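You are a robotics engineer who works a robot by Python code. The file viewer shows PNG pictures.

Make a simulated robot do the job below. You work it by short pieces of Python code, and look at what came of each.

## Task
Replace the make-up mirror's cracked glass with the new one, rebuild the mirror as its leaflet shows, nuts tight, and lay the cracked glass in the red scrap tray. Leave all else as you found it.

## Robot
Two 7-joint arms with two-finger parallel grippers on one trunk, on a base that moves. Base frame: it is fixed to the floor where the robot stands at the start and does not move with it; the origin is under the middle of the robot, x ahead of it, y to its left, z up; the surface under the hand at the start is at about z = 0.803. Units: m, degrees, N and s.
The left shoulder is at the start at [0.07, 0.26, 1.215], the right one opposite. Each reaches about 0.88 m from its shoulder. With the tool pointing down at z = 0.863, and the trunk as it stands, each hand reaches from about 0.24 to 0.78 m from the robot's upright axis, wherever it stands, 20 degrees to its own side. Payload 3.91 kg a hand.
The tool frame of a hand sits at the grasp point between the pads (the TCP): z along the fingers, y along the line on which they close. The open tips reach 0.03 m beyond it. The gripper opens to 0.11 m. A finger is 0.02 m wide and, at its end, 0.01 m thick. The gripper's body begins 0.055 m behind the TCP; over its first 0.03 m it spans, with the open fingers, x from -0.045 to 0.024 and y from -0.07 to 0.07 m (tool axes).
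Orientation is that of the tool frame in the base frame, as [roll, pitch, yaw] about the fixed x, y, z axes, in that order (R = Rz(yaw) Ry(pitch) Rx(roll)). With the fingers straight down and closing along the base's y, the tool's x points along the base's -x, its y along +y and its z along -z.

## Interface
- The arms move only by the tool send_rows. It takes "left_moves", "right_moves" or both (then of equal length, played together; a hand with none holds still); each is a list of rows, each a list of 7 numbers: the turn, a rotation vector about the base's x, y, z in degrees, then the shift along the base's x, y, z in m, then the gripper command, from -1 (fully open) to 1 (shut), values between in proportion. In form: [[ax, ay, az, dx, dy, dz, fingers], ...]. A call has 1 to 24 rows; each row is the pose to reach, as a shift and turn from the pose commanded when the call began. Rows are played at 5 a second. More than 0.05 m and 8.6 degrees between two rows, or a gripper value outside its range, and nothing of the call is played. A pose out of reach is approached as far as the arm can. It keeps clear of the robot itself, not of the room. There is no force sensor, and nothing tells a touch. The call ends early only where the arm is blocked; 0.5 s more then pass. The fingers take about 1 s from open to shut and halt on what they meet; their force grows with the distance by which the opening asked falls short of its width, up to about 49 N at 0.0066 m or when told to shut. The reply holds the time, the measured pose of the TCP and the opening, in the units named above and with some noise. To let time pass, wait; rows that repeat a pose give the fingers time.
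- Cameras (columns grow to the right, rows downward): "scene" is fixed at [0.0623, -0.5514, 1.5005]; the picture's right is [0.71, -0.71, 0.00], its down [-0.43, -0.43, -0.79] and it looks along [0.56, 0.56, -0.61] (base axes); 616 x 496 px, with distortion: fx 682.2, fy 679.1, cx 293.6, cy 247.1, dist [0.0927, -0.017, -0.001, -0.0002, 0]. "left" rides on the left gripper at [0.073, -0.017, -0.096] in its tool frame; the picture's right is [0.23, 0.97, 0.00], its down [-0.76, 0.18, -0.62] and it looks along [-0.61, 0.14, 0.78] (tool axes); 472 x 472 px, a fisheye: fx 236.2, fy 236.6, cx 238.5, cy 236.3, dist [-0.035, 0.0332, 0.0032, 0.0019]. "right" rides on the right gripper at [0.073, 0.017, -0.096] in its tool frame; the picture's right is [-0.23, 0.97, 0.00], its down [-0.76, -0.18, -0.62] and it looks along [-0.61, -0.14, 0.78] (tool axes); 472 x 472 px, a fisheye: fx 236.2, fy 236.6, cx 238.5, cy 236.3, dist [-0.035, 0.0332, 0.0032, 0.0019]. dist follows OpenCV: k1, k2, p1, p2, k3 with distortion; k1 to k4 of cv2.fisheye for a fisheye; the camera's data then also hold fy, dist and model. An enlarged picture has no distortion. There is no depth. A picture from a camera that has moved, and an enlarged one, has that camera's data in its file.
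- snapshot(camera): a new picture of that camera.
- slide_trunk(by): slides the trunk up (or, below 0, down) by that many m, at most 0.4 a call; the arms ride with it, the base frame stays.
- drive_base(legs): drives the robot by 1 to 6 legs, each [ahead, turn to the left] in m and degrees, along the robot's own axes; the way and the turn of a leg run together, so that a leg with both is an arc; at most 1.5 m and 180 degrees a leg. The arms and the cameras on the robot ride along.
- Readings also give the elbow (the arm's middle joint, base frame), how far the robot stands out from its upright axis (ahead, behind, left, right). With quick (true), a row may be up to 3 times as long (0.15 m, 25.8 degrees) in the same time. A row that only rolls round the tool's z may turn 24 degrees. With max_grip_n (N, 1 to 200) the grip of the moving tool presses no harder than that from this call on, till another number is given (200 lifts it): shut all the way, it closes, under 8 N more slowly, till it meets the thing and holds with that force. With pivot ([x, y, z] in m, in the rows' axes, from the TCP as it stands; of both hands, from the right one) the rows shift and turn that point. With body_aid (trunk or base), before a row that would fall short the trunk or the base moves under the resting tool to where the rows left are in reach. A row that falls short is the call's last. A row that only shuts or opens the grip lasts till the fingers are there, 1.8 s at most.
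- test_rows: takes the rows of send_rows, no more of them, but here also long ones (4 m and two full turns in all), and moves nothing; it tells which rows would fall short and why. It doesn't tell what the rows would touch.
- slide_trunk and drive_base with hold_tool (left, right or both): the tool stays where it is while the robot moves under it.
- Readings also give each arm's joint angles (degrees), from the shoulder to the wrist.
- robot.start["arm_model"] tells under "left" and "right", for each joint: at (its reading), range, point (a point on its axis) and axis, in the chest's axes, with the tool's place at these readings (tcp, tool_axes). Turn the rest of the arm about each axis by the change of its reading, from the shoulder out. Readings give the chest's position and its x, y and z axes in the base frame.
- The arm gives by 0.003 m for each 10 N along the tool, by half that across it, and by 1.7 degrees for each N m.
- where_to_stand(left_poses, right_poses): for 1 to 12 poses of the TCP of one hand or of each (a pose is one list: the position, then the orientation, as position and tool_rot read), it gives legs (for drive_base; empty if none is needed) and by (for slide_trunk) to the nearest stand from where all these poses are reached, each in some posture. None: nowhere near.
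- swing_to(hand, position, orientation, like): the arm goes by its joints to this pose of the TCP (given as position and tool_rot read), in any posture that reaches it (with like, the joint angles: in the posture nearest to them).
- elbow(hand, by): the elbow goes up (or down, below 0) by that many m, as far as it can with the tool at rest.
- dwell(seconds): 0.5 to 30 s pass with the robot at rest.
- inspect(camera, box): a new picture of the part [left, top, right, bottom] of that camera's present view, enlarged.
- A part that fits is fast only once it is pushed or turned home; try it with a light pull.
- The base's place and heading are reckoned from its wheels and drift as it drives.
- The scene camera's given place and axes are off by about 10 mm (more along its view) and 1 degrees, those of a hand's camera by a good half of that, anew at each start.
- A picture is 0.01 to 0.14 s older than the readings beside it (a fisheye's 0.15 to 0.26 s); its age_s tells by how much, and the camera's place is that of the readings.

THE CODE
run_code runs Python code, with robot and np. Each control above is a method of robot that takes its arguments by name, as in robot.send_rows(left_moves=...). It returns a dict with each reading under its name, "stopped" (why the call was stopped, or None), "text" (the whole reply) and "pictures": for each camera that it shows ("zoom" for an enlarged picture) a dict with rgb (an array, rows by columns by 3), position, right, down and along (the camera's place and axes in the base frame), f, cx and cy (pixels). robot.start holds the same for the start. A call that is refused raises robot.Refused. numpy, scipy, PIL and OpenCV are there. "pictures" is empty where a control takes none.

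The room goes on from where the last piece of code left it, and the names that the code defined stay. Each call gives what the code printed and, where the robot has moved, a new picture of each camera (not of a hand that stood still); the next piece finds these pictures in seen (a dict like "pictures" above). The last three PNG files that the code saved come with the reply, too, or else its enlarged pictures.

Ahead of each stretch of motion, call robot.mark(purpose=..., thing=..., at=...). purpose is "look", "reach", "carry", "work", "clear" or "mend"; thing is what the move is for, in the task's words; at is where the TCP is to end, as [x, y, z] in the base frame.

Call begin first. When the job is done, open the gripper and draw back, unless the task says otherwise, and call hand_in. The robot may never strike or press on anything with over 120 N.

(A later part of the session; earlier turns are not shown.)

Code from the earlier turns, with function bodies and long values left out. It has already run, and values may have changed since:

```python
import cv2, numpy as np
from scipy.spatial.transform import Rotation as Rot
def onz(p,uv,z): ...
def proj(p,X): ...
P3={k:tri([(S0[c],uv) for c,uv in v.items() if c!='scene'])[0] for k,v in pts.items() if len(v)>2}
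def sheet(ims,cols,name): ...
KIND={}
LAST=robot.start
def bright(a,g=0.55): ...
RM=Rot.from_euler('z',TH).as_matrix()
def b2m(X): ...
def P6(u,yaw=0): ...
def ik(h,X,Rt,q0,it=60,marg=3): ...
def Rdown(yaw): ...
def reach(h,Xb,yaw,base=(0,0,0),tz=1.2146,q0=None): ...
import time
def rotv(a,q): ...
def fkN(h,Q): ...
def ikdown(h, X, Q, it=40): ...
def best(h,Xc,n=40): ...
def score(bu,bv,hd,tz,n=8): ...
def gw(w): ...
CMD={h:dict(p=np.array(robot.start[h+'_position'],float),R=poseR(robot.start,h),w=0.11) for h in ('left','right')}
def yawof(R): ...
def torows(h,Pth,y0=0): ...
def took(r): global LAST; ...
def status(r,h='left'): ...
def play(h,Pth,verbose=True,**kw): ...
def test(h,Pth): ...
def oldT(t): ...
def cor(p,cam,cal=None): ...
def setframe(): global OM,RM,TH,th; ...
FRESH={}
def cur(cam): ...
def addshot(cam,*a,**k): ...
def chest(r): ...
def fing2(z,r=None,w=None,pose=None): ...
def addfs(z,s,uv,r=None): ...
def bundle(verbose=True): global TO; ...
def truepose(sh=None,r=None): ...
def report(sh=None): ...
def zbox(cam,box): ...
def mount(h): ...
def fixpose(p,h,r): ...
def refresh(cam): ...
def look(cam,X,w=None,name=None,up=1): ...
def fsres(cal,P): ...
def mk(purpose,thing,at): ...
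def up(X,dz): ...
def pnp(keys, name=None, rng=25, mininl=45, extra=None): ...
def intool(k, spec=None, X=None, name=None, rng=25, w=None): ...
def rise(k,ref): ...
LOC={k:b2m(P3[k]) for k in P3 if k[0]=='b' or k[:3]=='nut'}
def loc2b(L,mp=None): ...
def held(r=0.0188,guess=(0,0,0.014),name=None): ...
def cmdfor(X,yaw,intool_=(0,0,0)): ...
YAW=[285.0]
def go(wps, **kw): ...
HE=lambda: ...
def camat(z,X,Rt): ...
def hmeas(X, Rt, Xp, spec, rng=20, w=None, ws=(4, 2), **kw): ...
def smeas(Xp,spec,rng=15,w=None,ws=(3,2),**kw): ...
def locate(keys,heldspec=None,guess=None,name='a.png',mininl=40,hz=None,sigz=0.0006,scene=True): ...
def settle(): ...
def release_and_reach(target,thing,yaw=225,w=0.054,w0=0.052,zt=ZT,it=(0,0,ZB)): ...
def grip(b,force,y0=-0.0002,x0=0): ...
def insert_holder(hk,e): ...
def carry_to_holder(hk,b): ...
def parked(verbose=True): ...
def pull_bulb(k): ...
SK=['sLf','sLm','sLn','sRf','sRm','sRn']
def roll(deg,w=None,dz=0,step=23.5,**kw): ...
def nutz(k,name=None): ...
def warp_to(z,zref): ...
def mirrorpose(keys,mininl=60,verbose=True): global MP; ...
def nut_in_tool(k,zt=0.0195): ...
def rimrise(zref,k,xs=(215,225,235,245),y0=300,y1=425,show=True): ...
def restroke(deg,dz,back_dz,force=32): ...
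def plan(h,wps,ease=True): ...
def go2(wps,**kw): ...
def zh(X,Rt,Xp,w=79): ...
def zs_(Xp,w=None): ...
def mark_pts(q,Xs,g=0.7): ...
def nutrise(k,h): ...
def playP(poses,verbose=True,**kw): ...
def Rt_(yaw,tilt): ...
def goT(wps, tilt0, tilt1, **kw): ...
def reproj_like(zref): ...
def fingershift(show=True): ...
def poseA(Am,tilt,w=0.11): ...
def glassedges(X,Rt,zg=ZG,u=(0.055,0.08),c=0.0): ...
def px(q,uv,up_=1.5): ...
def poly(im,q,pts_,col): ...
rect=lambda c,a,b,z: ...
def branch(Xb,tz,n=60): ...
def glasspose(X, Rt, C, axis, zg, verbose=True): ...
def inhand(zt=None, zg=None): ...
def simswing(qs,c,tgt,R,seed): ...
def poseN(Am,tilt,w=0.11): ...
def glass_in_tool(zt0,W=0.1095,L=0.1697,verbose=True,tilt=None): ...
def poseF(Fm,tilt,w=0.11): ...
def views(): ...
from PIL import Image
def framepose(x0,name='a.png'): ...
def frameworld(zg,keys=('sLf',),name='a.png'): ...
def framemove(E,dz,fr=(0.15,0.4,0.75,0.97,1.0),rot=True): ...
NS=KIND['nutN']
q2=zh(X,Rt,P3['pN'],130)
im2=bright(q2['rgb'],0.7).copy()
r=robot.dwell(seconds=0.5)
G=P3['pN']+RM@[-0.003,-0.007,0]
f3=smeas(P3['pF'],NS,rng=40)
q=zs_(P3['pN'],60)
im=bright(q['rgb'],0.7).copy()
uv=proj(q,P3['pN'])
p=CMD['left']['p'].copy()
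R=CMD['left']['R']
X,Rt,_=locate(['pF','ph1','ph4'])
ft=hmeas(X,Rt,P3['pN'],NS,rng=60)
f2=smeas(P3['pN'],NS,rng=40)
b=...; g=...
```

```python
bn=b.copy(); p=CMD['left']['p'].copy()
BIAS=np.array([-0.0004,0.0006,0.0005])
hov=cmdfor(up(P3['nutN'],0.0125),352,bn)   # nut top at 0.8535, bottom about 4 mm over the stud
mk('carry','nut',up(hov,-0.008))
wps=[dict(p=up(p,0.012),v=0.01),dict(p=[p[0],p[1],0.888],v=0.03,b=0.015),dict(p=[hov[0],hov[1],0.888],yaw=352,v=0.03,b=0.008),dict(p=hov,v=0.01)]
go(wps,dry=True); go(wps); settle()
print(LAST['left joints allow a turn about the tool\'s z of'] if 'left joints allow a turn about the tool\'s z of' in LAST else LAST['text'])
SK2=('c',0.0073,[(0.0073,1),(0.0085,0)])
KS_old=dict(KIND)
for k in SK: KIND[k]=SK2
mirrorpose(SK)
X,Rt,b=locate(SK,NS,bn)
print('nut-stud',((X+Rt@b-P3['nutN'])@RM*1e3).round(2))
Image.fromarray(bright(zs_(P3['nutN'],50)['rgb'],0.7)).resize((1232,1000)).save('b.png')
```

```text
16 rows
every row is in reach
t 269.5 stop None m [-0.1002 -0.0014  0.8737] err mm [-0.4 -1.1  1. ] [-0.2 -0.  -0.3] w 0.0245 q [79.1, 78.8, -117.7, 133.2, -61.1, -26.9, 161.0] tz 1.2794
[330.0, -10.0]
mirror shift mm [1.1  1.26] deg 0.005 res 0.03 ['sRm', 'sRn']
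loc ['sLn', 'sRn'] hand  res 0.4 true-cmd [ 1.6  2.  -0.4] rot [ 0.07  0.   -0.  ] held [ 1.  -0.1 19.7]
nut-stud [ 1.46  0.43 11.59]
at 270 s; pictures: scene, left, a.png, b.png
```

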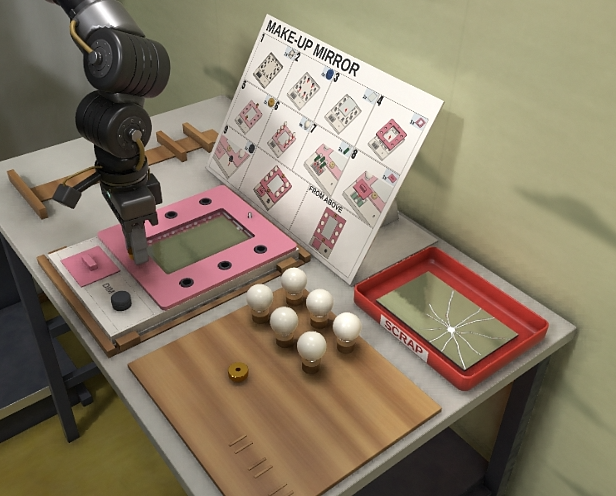

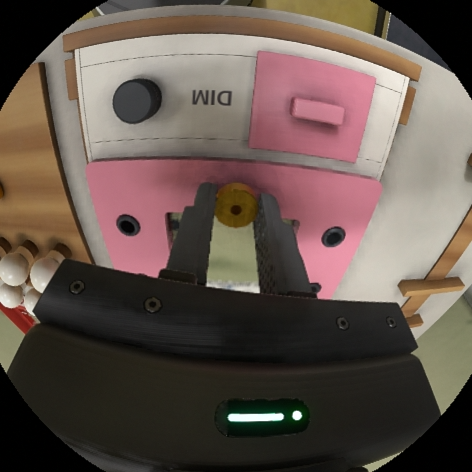

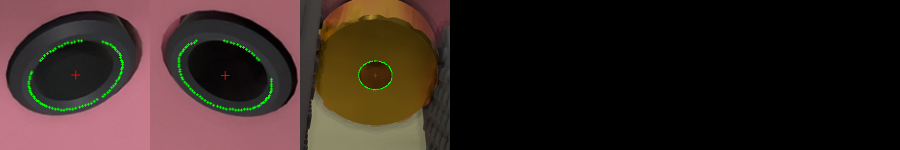

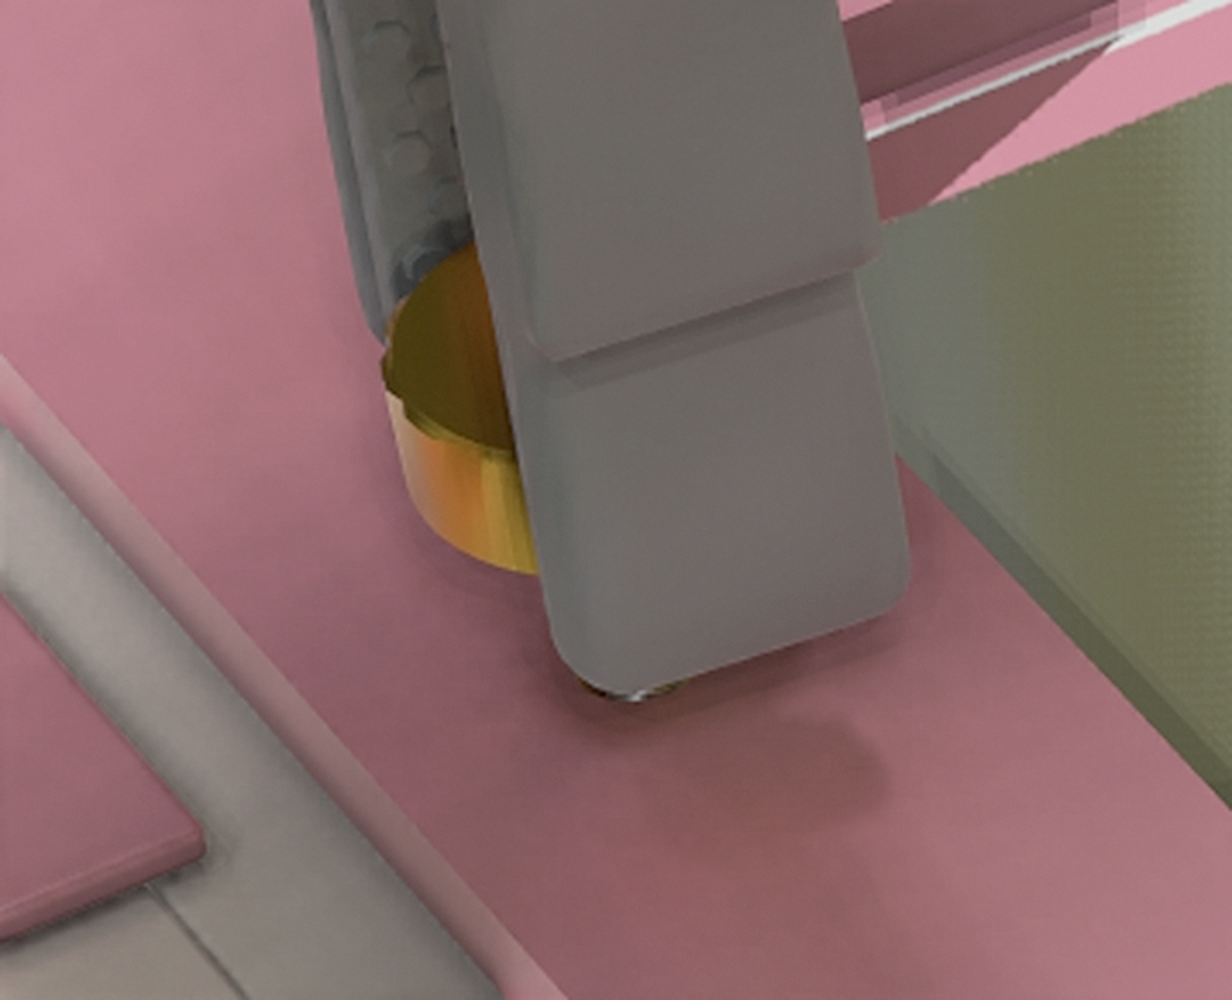

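```python
for k in SK: KIND[k]=KS_old[k]
MP=np.array([0.00058,0.00022,-0.00035])
TK=['t'+k[1:] for k in SK]
for k,s in zip(TK,SK): LOC[k]=up(LOC[s],0.0009); KIND[k]=SK2
for k in LOC: P3[k]=loc2b(LOC[k])
for k in SK+TK:
    ft=smeas(P3[k],KIND[k],rng=8)
    if ft: print(k,((onz(ft['q'],ft['uv'],P3[k][2])-P3[k])@RM*1e3).round(2),ft['inl'],round(ft['r'],5))
KIND['knob']=('c',0.0135,[(0.0135,0)]) if 'knob' not in KIND else KIND['knob']
X,Rt,b=locate(TK,NS,bn)
print('nut-stud',((X+Rt@b-P3['nutN'])@RM*1e3).round(2))
X,Rt,b=locate(SK,NS,bn,name='b.png')
print('nut-stud',((X+Rt@b-P3['nutN'])@RM*1e3).round(2))
```

```text
sLf [0.01 0.11 0.  ] 90 0.00619
sLm [-0.    0.01  0.  ] 90 0.00617
sLn [2.49 0.97 0.  ] 27 0.00619
sRf [-0.03 -0.05  0.  ] 90 0.00622
sRm [-0.01 -0.02 -0.  ] 90 0.00623
sRn [ 0.01 -0.06  0.  ] 90 0.00623
tLf [0.34 0.77 0.  ] 55 0.00779
tLm [-0.02  0.07  0.  ] 55 0.00724
tLn [2.97 1.59 0.  ] 32 0.00751
tRf [0.02 0.02 0.  ] 58 0.00724
tRm [ 0.05  0.09 -0.  ] 58 0.00725
tRn [0.12 0.13 0.  ] 63 0.00725
loc ['tLn', 'tRn'] hand  res 0.2 true-cmd [1.1 1.  0.4] rot [ 0.05 -0.02 -0.03] held [ 1.  -0.1 19.7]
nut-stud [ 1.51  0.45 12.37]
loc ['sLn', 'sRn'] hand  res 0.2 true-cmd [1.1 1.1 0.5] rot [ 0.05 -0.03 -0.04] held [ 1.  -0.1 19.7]
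nut-stud [ 1.53  0.49 12.55]
at 270 s; pictures: a.png, b.png
```

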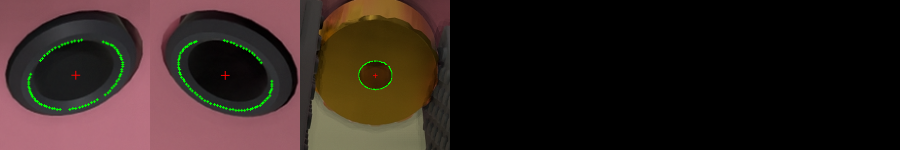

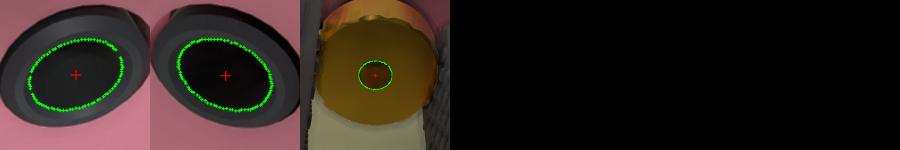

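```python
def nutmove(e,h,fr=(0.35,0.8,1.0,1.0),gain=1.0):
    p=CMD['left']['p'].copy(); R=CMD['left']['R']
    d=np.array([-e[0]*gain,-e[1]*gain,h-e[2]])
    playP([(p+RM@np.array([d[0]*min(1,(i+1)/1.5),d[1]*min(1,(i+1)/1.5),d[2]*f]),R,0.0) for i,f in enumerate(fr)]); settle()
def nutloc(k,keys=SK):
    X,Rt,b=locate(keys,NS,bn); e=(X+Rt@b-P3[k])@RM; print('nut-stud',(e*1e3).round(2)); return e,b
e=(X+Rt@b-P3['nutN'])@RM
nutmove(e,0.0100,fr=(0.5,1.0,1.0))
e,b=nutloc('nutN')
```

```text
t 270.3 stop None m [-0.1008 -0.0001  0.8703] err mm [0.7 0.6 0.2] [-0.2 -0.  -0.3] w 0.0245 q [78.5, 78.4, -117.9, 133.1, -60.5, -27.5, 161.0] tz 1.2794
loc ['sLn', 'sRn'] hand  res 0.2 true-cmd [0.7 0.5 1.2] rot [ 0.04 -0.06 -0.05] held [ 1.  -0.1 19.7]
nut-stud [-0.38 -0.6  10.68]
at 270 s; pictures: scene, left, a.png
```

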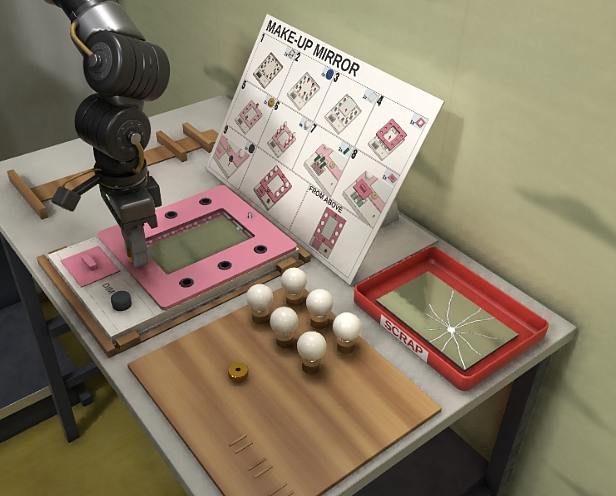

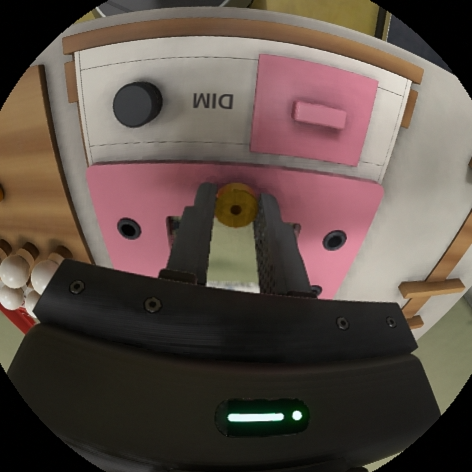

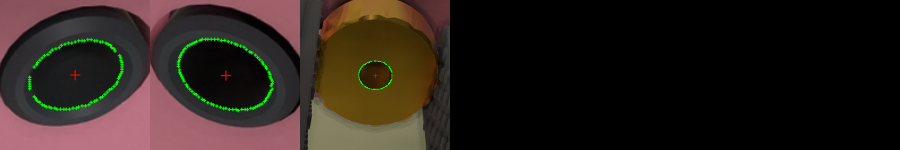

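```python
nutmove(e,0.0035,fr=(0.2,0.45,0.75,1.0,1.0),gain=0.5)
e,b=nutloc('nutN')
Image.fromarray(bright(zs_(P3['nutN'],50)['rgb'],0.7)).resize((1232,1000)).save('b.png')
```

```text
t 271.3 stop None m [-0.1015 -0.0002  0.8643] err mm [-0.2  0.3  1.4] [-0.2 -0.1 -0.3] w 0.0245 q [77.4, 78.2, -118.0, 132.1, -59.2, -27.9, 159.8] tz 1.2795
loc ['sLn', 'sRn'] hand  res 0.2 true-cmd [1.2 0.5 1.2] rot [ 0.04 -0.06 -0.06] held [ 0.9 -0.1 19.7]
nut-stud [ 0.29 -0.33  3.45]
at 271 s; pictures: scene, left, a.png, b.png
```

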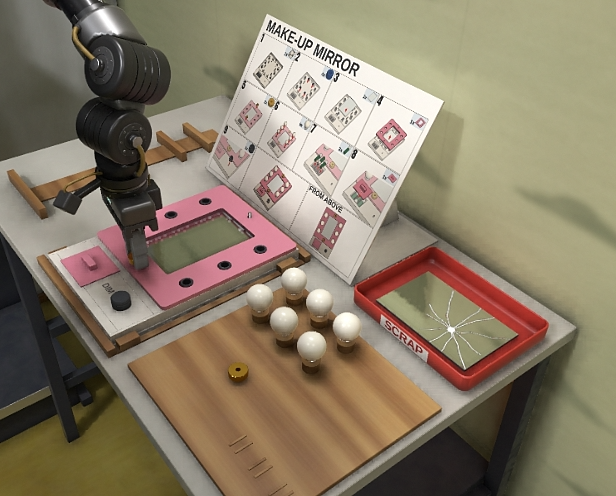

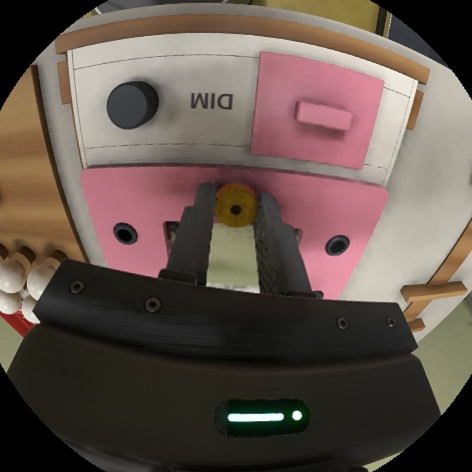

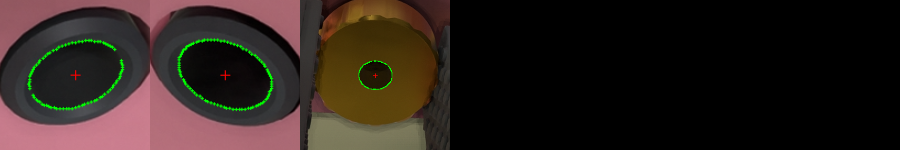

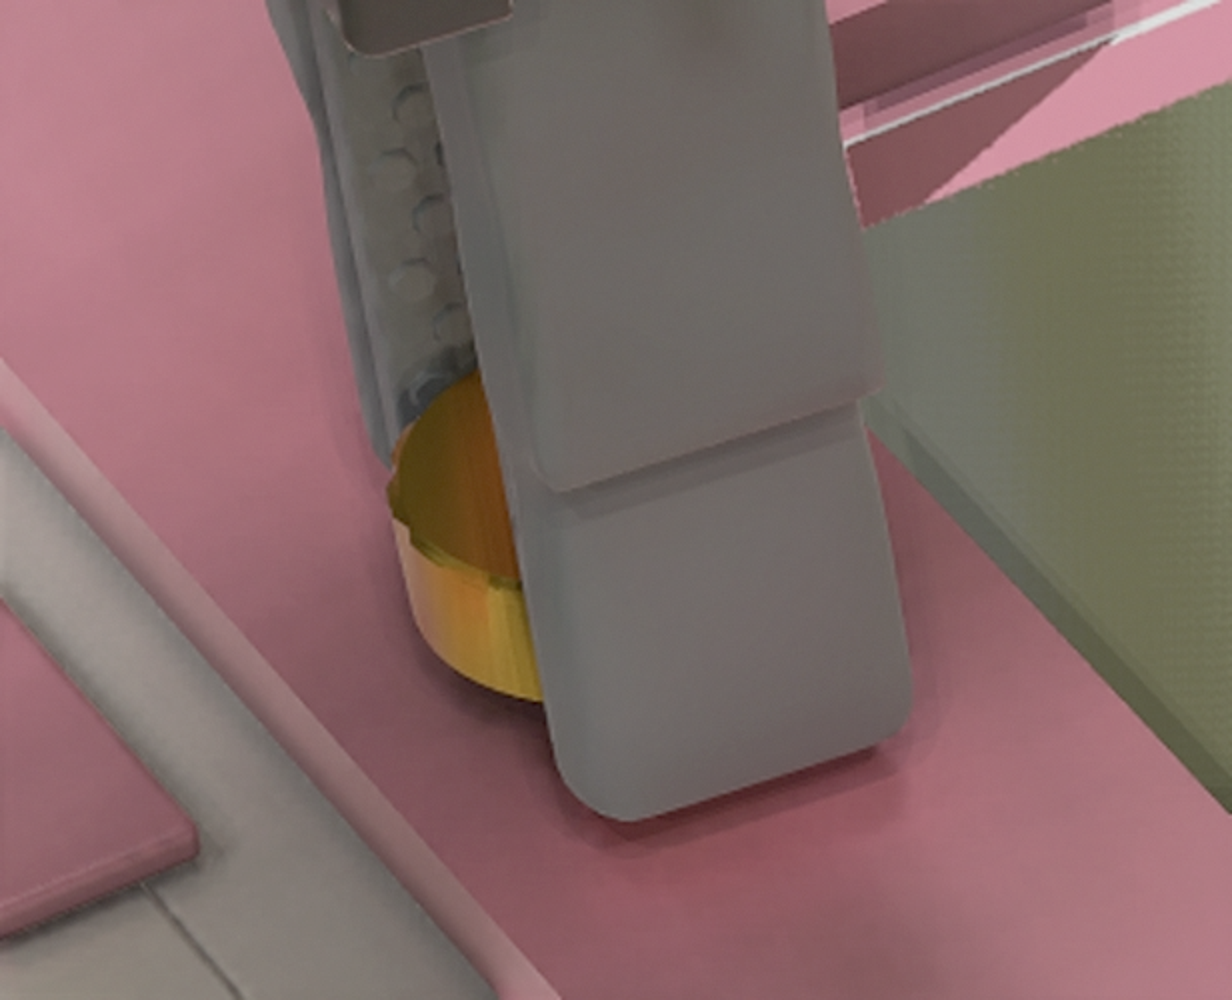

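```python
def rollrows(deg,dz,ecc,w,step=23.5,dzfirst=0.0,dxy=(0,0)):
    p=CMD['left']['p'].copy(); R=CMD['left']['R']
    n=int(np.ceil(abs(deg)/step-0.9))+2; st=np.ones(n); st[0]=0.45; st[-1]=0.45; t=np.cumsum(st)/st.sum()
    ecc=np.array([ecc[0],ecc[1],0.0]); out=[]
    for i,a in enumerate(t):
        Rz=Rot.from_euler('z',deg*a,degrees=True).as_matrix()
        out.append([*(up(p,dz*a+dzfirst*min(1,(i+1)/3))+R@ecc-Rz@R@ecc+RM@np.array([dxy[0],dxy[1],0])*a),deg*a,w])
    return np.array(out)
def rollc(deg,dz=0,ecc=(0,0),w=None,dzfirst=0.0,dxy=(0,0),**kw):
    w=CMD['left']['w'] if w is None else w
    r=play('left',rollrows(deg,dz,ecc,w,dzfirst=dzfirst,dxy=dxy),**kw); YAW[0]+=deg; return r
Pth=rollrows(-322,-0.0009,(0.00095,0.0001),0.0,dzfirst=-0.0008)
print(robot.test_rows(left_moves=torows('left',Pth))['text'])
mk('work','nut',CMD['left']['p'])
try:
    rollc(-322,-0.0009,(0.00095,0.0001),dzfirst=-0.0008); settle()
    e,b=nutloc('nutN'); mirrorpose(SK)
    Image.fromarray(bright(zs_(P3['nutN'],50)['rgb'],0.7)).resize((1232,1000)).save('b.png')
except robot.Refused as ex: print('refused',ex)
```

```text
every row is in reach
t 274.7 stop None m [-0.1003 -0.0014  0.8631] err mm [ 0.8 -1.6  1.9] [-0.1  0.1  0.3] w 0.0245 q [79.7, 78.1, -120.4, 132.3, -58.8, -27.6, -161.6] tz 1.2765
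loc [] hand scene res 0.7 true-cmd [1.1 1.  0.9] rot [ 0.   -0.01  0.  ] held [ 2.2 -0.4 17.6]
nut-stud [-0.66 -0.63  3.61]
mirror shift mm [0.27 0.33] deg -0.071 res 0.12 ['sLf', 'sRf', 'sRm', 'sRn']
at 275 s; pictures: scene, left, a.png, b.png
```

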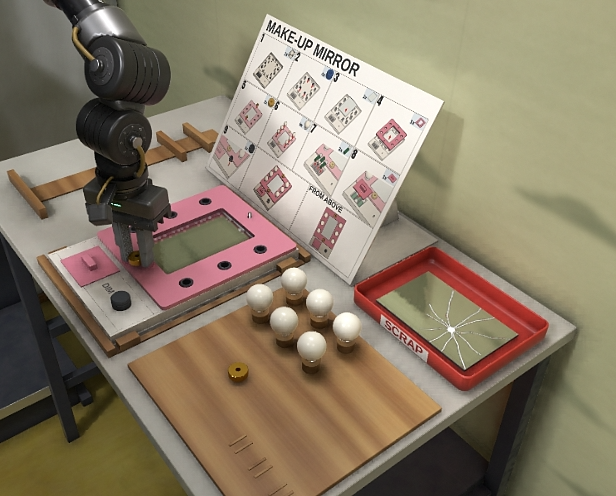

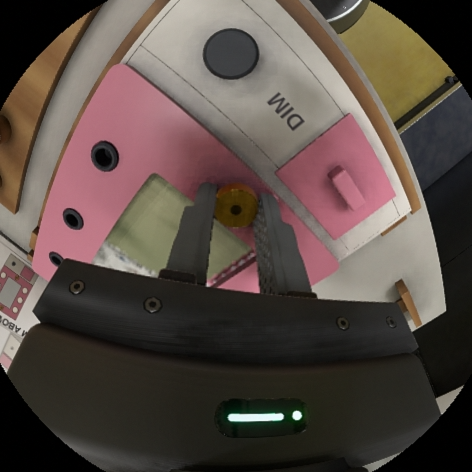

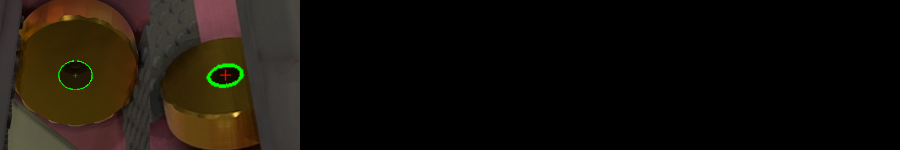

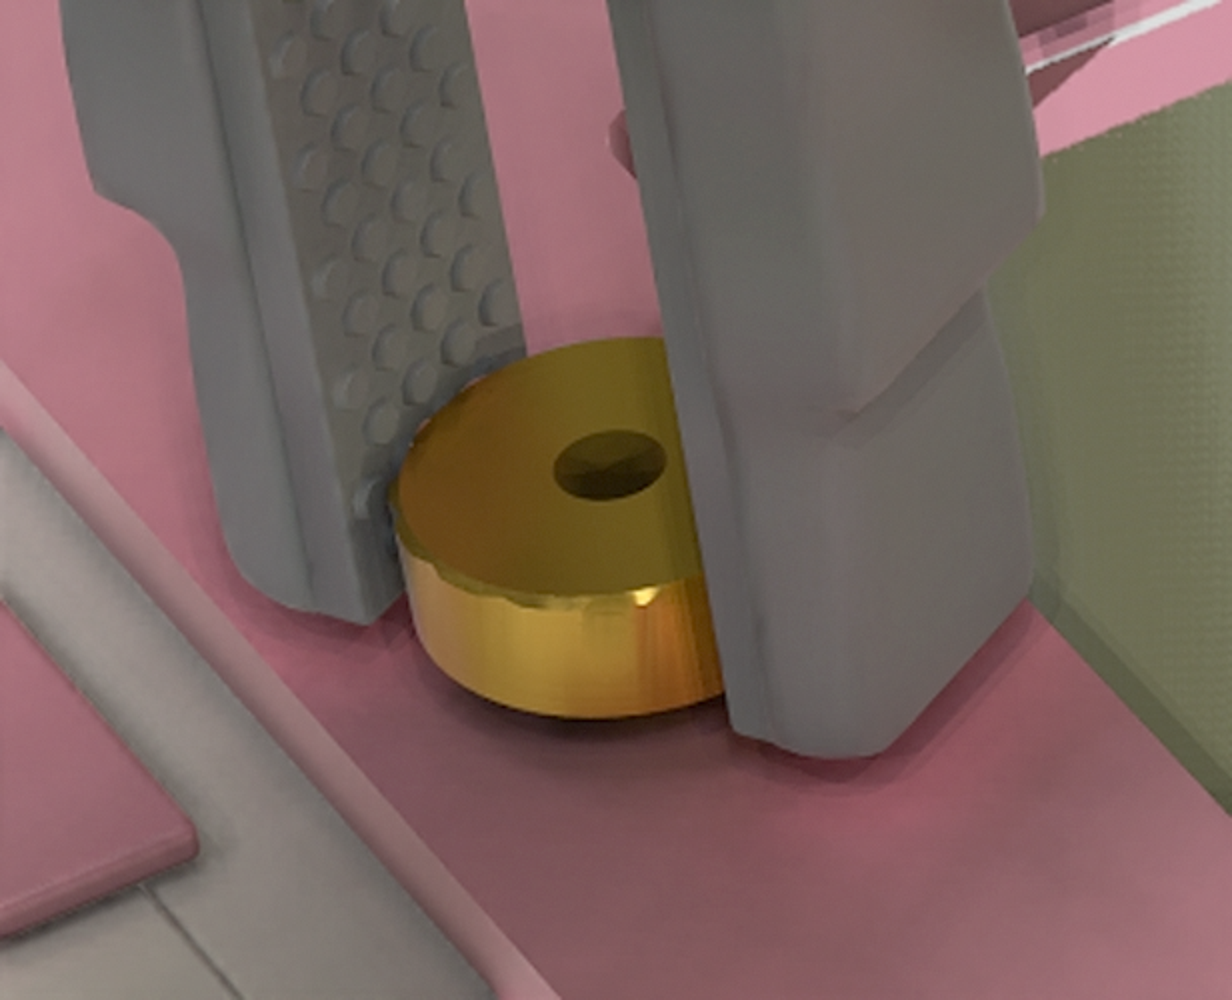

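```python
nutrise('nutN',0.0025)
b=nut_in_tool('nutN',0.0197)
X,Rt,_=locate(SK+TK,mininl=30)
print((X+Rt@b-P3['nutN'])@RM*1e3, b2m(CMD['left']['p']), YAW)
X0=CMD['left']['p']+RM@BIAS; R0=CMD['left']['R']
ims=[]
for k in ('sRn','sRm','sRf'):
    ft=hmeas(X0,R0,P3[k],KIND[k],rng=30); 
    if ft: print(k,(ft['X']-P3[k])@RM*1e3,ft['inl'],ft['r']); ims.append(ft['im'])
sheet(ims,3,'a.png')
```

```text
scene nut [ 0.01 -0.    2.89] 90 0.00334
nut in tool [ 0.95 -0.13 19.7 ] 90 0.00339
loc []    true-cmd [-0.4  0.6  0.5] rot [0. 0. 0.] held None
[-0.8719 -0.3877  1.0773] [-0.1013  0.0001  0.8612] [np.float64(30.0)]
sRn [-5.5556 -0.8892  0.1142] 31 0.006324488488364244
sRm [-3.5607 -5.2115 -0.1084] 38 0.005958986299082581
sRf [-8.3691 -8.0357 -0.0178] 75 0.005827649716986144
at 275 s; pictures: b.png, a.png
```

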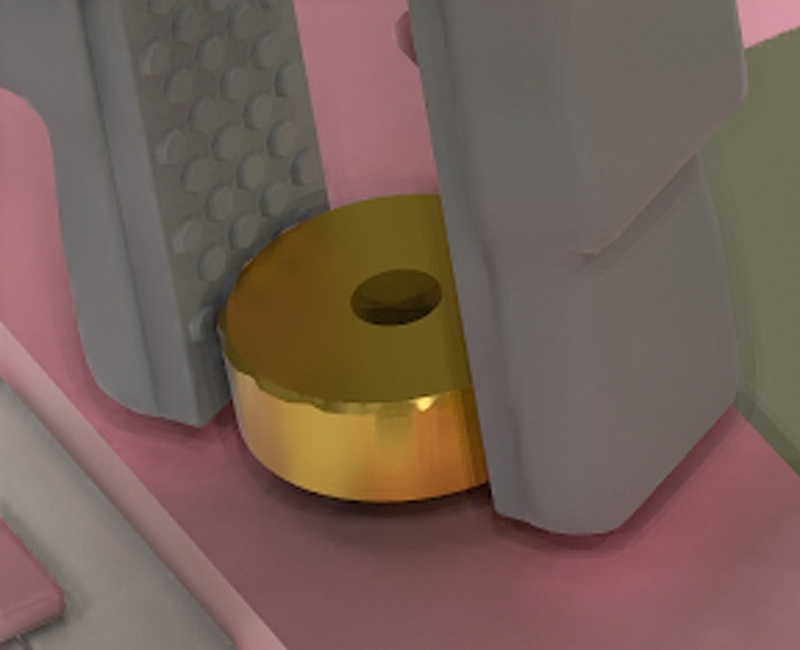

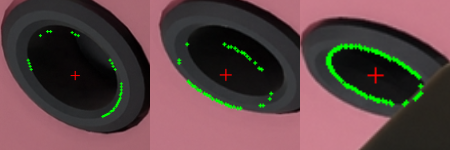

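```python
def stroke(k,h,pxy,deg=322,force=32,turn=None,step=23.5):
    # open, wind back to the start, grip, turn clockwise
    turn=deg if turn is None else turn
    p=CMD['left']['p'].copy()
    tgt=np.r_[pxy[:2],P3[k][2]+h+0.0200-0.0010]
    play('left',np.array([[*p,0,0.038]]),verbose=False)
    d=(tgt-p)@RM
    rollc(deg,dz=d[2],dxy=d[:2],verbose=False)
    play('left',np.array([[*CMD['left']['p'],0,0.0]]),verbose=False,max_grip_n=force)
    if turn: rollc(-turn,dz=-min(h,turn/360*0.001))
    settle()
R=CMD['left']['R']; PXY=CMD['left']['p']+R@np.array([0.00095,0.0001,0])+RM@np.array([-0.0004,0.0003,0])
print(b2m(PXY),b2m(P3['nutN']))
mk('work','nut',PXY)
stroke('nutN',0.0029,PXY)
nutrise('nutN',0.002); b=nut_in_tool('nutN',0.0200); mirrorpose(SK)
```

```text
[-0.1026  0.      0.8612] [-0.1016  0.0005  0.841 ]
t 283.5 stop None m [-0.1026 -0.0011  0.8623] err mm [-0.2 -1.1  0.3] [-0.1  0.3 -0.1] w 0.025 q [78.3, 78.0, -119.4, 132.2, -58.7, -27.7, -162.0] tz 1.2765
scene nut [-0.85  0.33  1.92] 84 0.00333
nut in tool [-1.46 -0.1  20.  ] 90 0.0034
mirror shift mm [-0.63  0.51] deg -0.021 res 0.12 ['sLf', 'sLm', 'sRf', 'sRm', 'sRn']
at 283 s; pictures: scene, b.png
```

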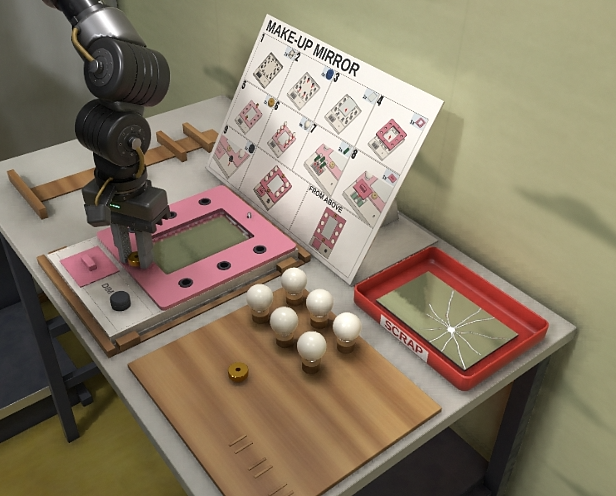

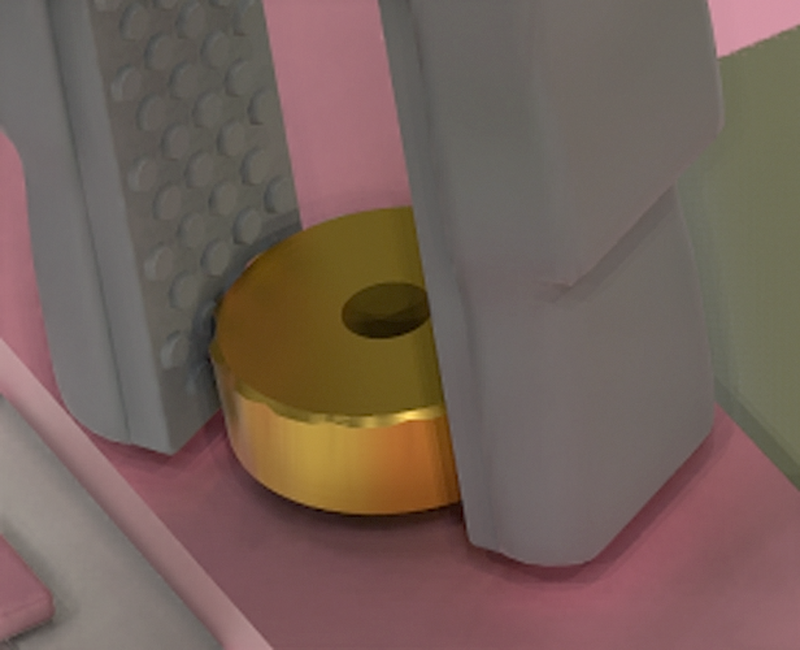

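```python
def stroke2(k,h,pxy,deg=322,force=32,turn=None,step=23.5):
    turn=deg if turn is None else turn
    p=CMD['left']['p'].copy()
    tgt=np.r_[pxy[:2],P3[k][2]+h+0.0200-0.0010]
    play('left',np.array([[*p,0,0.038]]),verbose=False)
    d=(tgt-p)@RM
    rollc(deg,dz=d[2],dxy=d[:2],verbose=False)
    play('left',np.array([[*CMD['left']['p'],0,0.0]]),verbose=False,max_grip_n=force); FRESH.clear()
    X0=CMD['left']['p']+RM@BIAS; R0=CMD['left']['R']
    ft=hmeas(X0,R0,X0+R0@[0,0,0.020],NS,rng=30); t,M=HE(); dd=M@ft['n']; b=t+dd*(0.020-t[2])/dd[2]
    ecc=(b[0],b[1]+0.0002) if ft['inl']>60 else (0,0); print('ecc',np.round(np.array(ecc)*1e3,2),ft['inl'])
    if turn: rollc(-turn,dz=-min(h,turn/360*0.001),ecc=ecc)
    settle(); return ecc
print(b2m(P3['nutN']))
PXY=P3['nutN']+RM@np.array([0.0003,-0.0005,0])
mk('work','nut',np.r_[PXY[:2],0.861])
ecc=stroke2('nutN',0.0019,PXY)
mirrorpose(SK); nutrise('nutN',0.001); b=nut_in_tool('nutN',0.0200)
```

```text
[-0.1025  0.0006  0.841 ]
ecc [0.23 0.15] 90
t 292.2 stop None m [-0.1018  0.0003  0.861 ] err mm [0.3 0.  0. ] [0.  0.2 0.1] w 0.0248 q [77.4, 77.7, -118.4, 131.9, -59.3, -27.9, -161.4] tz 1.2774
mirror shift mm [-0.62  0.49] deg -0.032 res 0.1 ['sLf', 'sRf', 'sRm', 'sRn']
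scene nut [ 0.02 -0.01  1.14] 90 0.00334
nut in tool [ 0.23 -0.05 20.  ] 90 0.0034
at 292 s; pictures: scene, b.png
```

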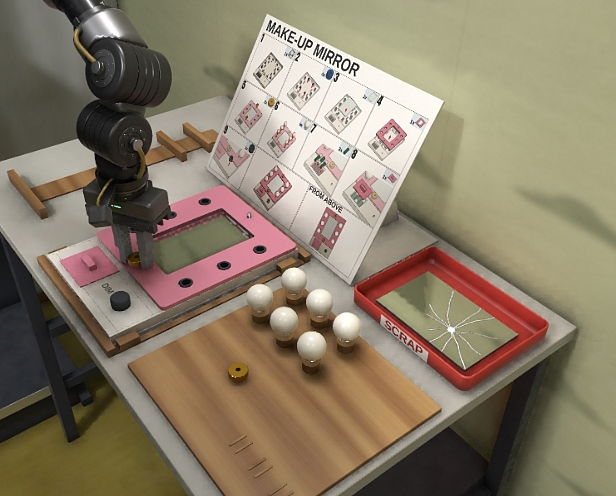

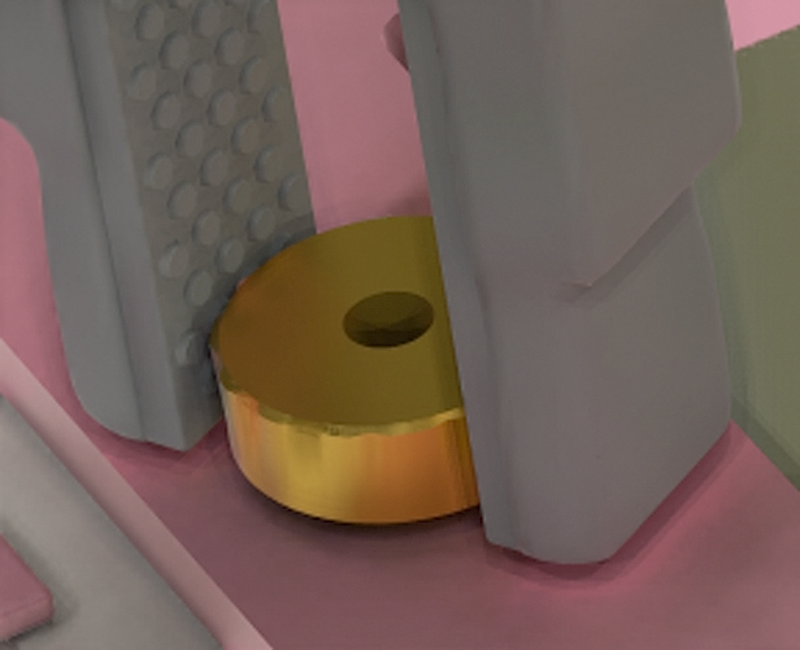

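```python
mk('work','nut',np.r_[PXY[:2],0.860])
ecc=stroke2('nutN',0.0011,PXY)
mirrorpose(SK); nutrise('nutN',0.0002); b=nut_in_tool('nutN',0.0200)
def nutview(name='a.png'):
    X0=CMD['left']['p']+RM@BIAS; R0=CMD['left']['R']; FRESH.clear()
    q=zh(X0,R0,X0+R0@[0,0,0.02],79); return q
NV0=nutview(); Image.fromarray(bright(NV0['rgb'],0.6)).resize((944,944)).save('a.png')
```

```text
ecc [0.38 0.08] 90
t 301.1 stop None m [-0.1018  0.0002  0.8617] err mm [ 0.4 -0.2  1.5] [-0.  -0.  -0.1] w 0.0243 q [76.6, 77.6, -118.8, 131.4, -57.8, -28.6, -162.7] tz 1.2815
mirror shift mm [-0.62  0.54] deg -0.016 res 0.11000000000000001 ['sLf', 'sRf', 'sRm', 'sRn']
scene nut [-0.01  0.    0.26] 90 0.00334
nut in tool [ 0.75 -0.13 20.  ] 90 0.00339
at 301 s; pictures: scene, b.png, a.png
```

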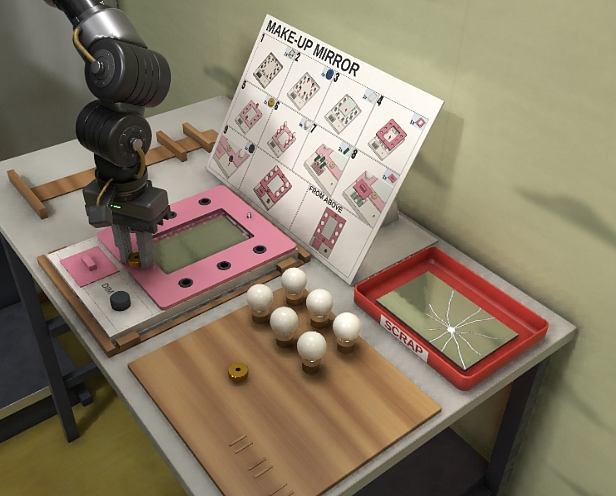

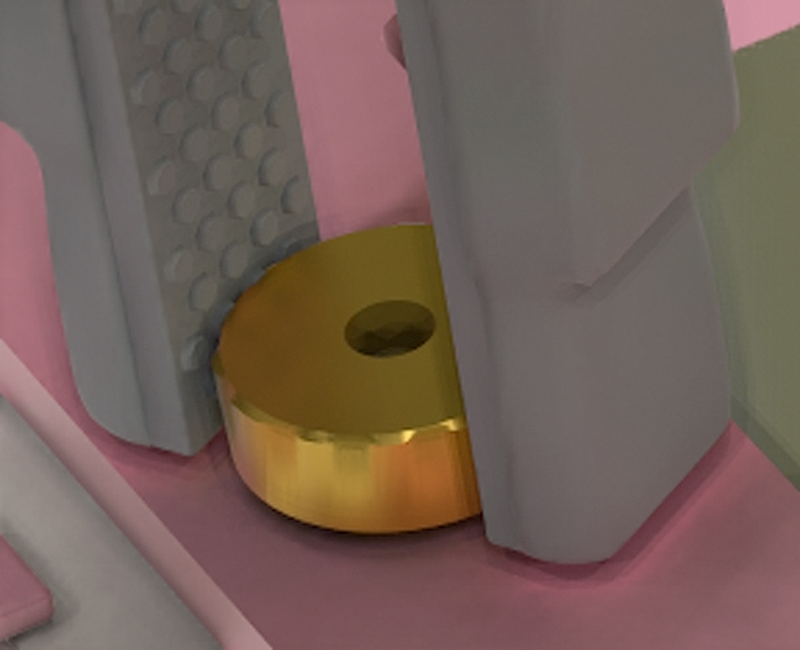

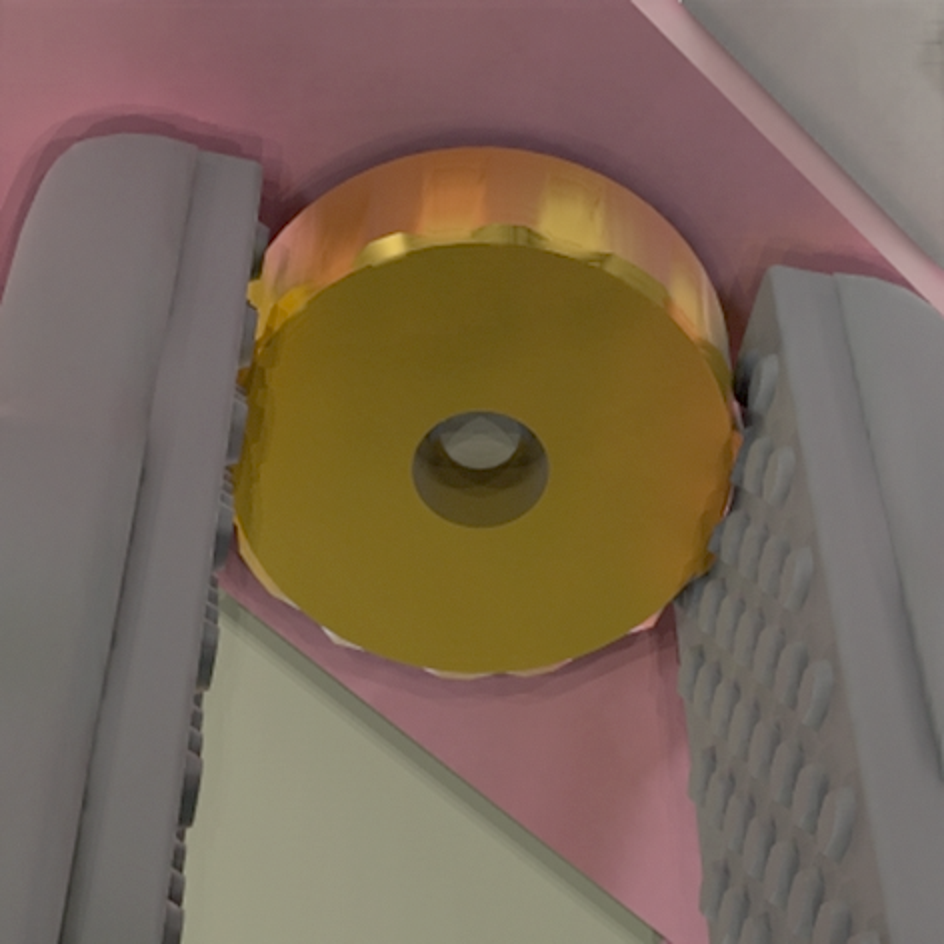

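```python
mk('work','nut',np.r_[PXY[:2],0.860])
ecc=stroke2('nutN',0.00026,PXY,turn=0)
NV0=nutview()
def tighten(k,deg,ecc,dz=0,step=15):
    Pth=rollrows(-deg,dz,ecc,0.0,step=step); Pth=np.vstack([Pth,Pth[-1]])
    r=play('left',Pth); YAW[0]+=-deg; settle()
    mirrorpose(SK); nutrise(k,0.0); nut_in_tool(k,0.0200)
    return nutview()
NV1=tighten('nutN',110,ecc,dz=-0.00026,step=20)
sheet([cv2.resize(bright(q['rgb'],0.6),(800,800),interpolation=cv2.INTER_CUBIC) for q in (NV0,NV1)],2,'a.png')
```

```text
ecc [-0.23  0.14] 90
t 308.4 stop None m [-0.102  -0.0011  0.8597] err mm [-0.2 -1.6 -0.3] [-0.3 -0.1  0.2] w 0.0242 q [74.4, 78.0, -116.0, 131.4, -58.4, -28.6, 49.3] tz 1.2811
mirror shift mm [-0.58  0.53] deg -0.042 res 0.16999999999999998 ['sLf', 'sLm', 'sRf', 'sRm', 'sRn']
scene nut [-0.02  0.01 -0.1 ] 90 0.00334
nut in tool [-0.24 -0.06 20.  ] 86 0.0034
at 308 s; pictures: scene, left, b.png, a.png
```

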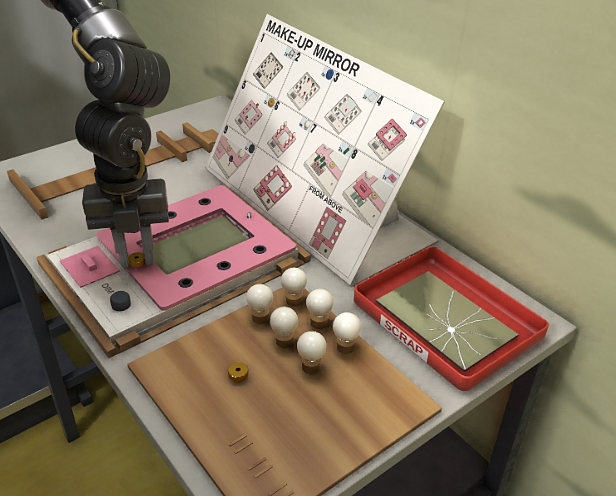

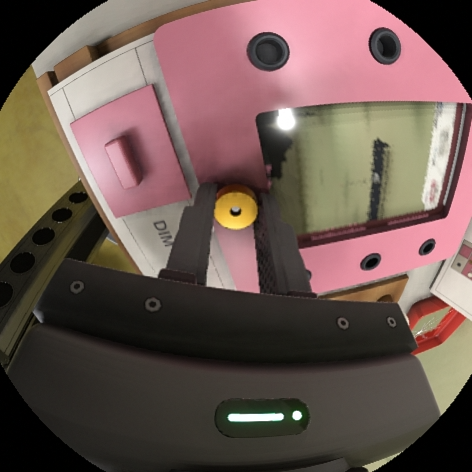

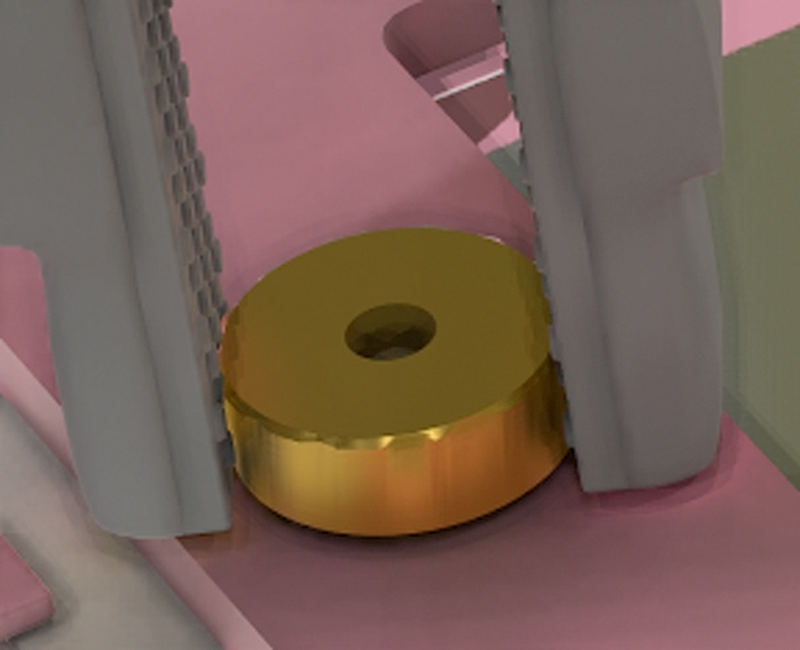

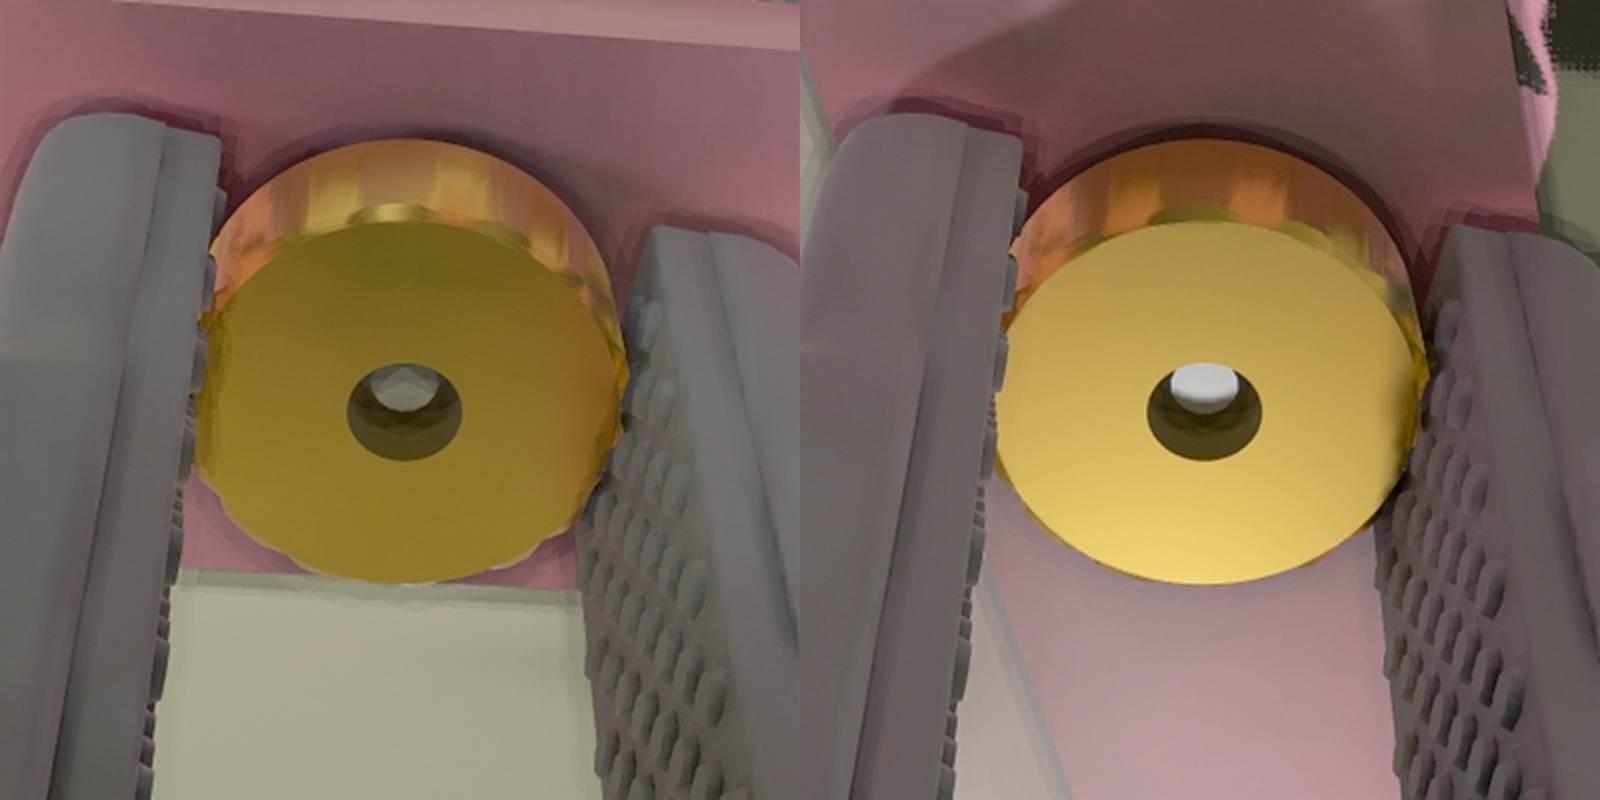

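```python
mk('work','nut',CMD['left']['p'])
NV2=tighten('nutN',50,ecc,dz=0,step=15)
sheet([cv2.resize(bright(q['rgb'],0.6),(800,800),interpolation=cv2.INTER_CUBIC) for q in (NV1,NV2)],2,'a.png')
```

```text
t 309.8 stop None m [-0.1016 -0.0014  0.8596] err mm [-0.1 -1.7 -0.4] [-0.2  0.1  0.3] w 0.0246 q [76.3, 77.8, -118.0, 131.4, -58.3, -28.2, -0.2] tz 1.2798
mirror shift mm [-0.61  0.55] deg -0.025 res 0.1 ['sLf', 'sLm', 'sRf', 'sRm', 'sRn']
scene nut [ 0.28 -0.11 -0.16] 42 0.00348
nut in tool [-0.25 -0.06 20.  ] 84 0.0034
at 310 s; pictures: scene, left, b.png, a.png
```

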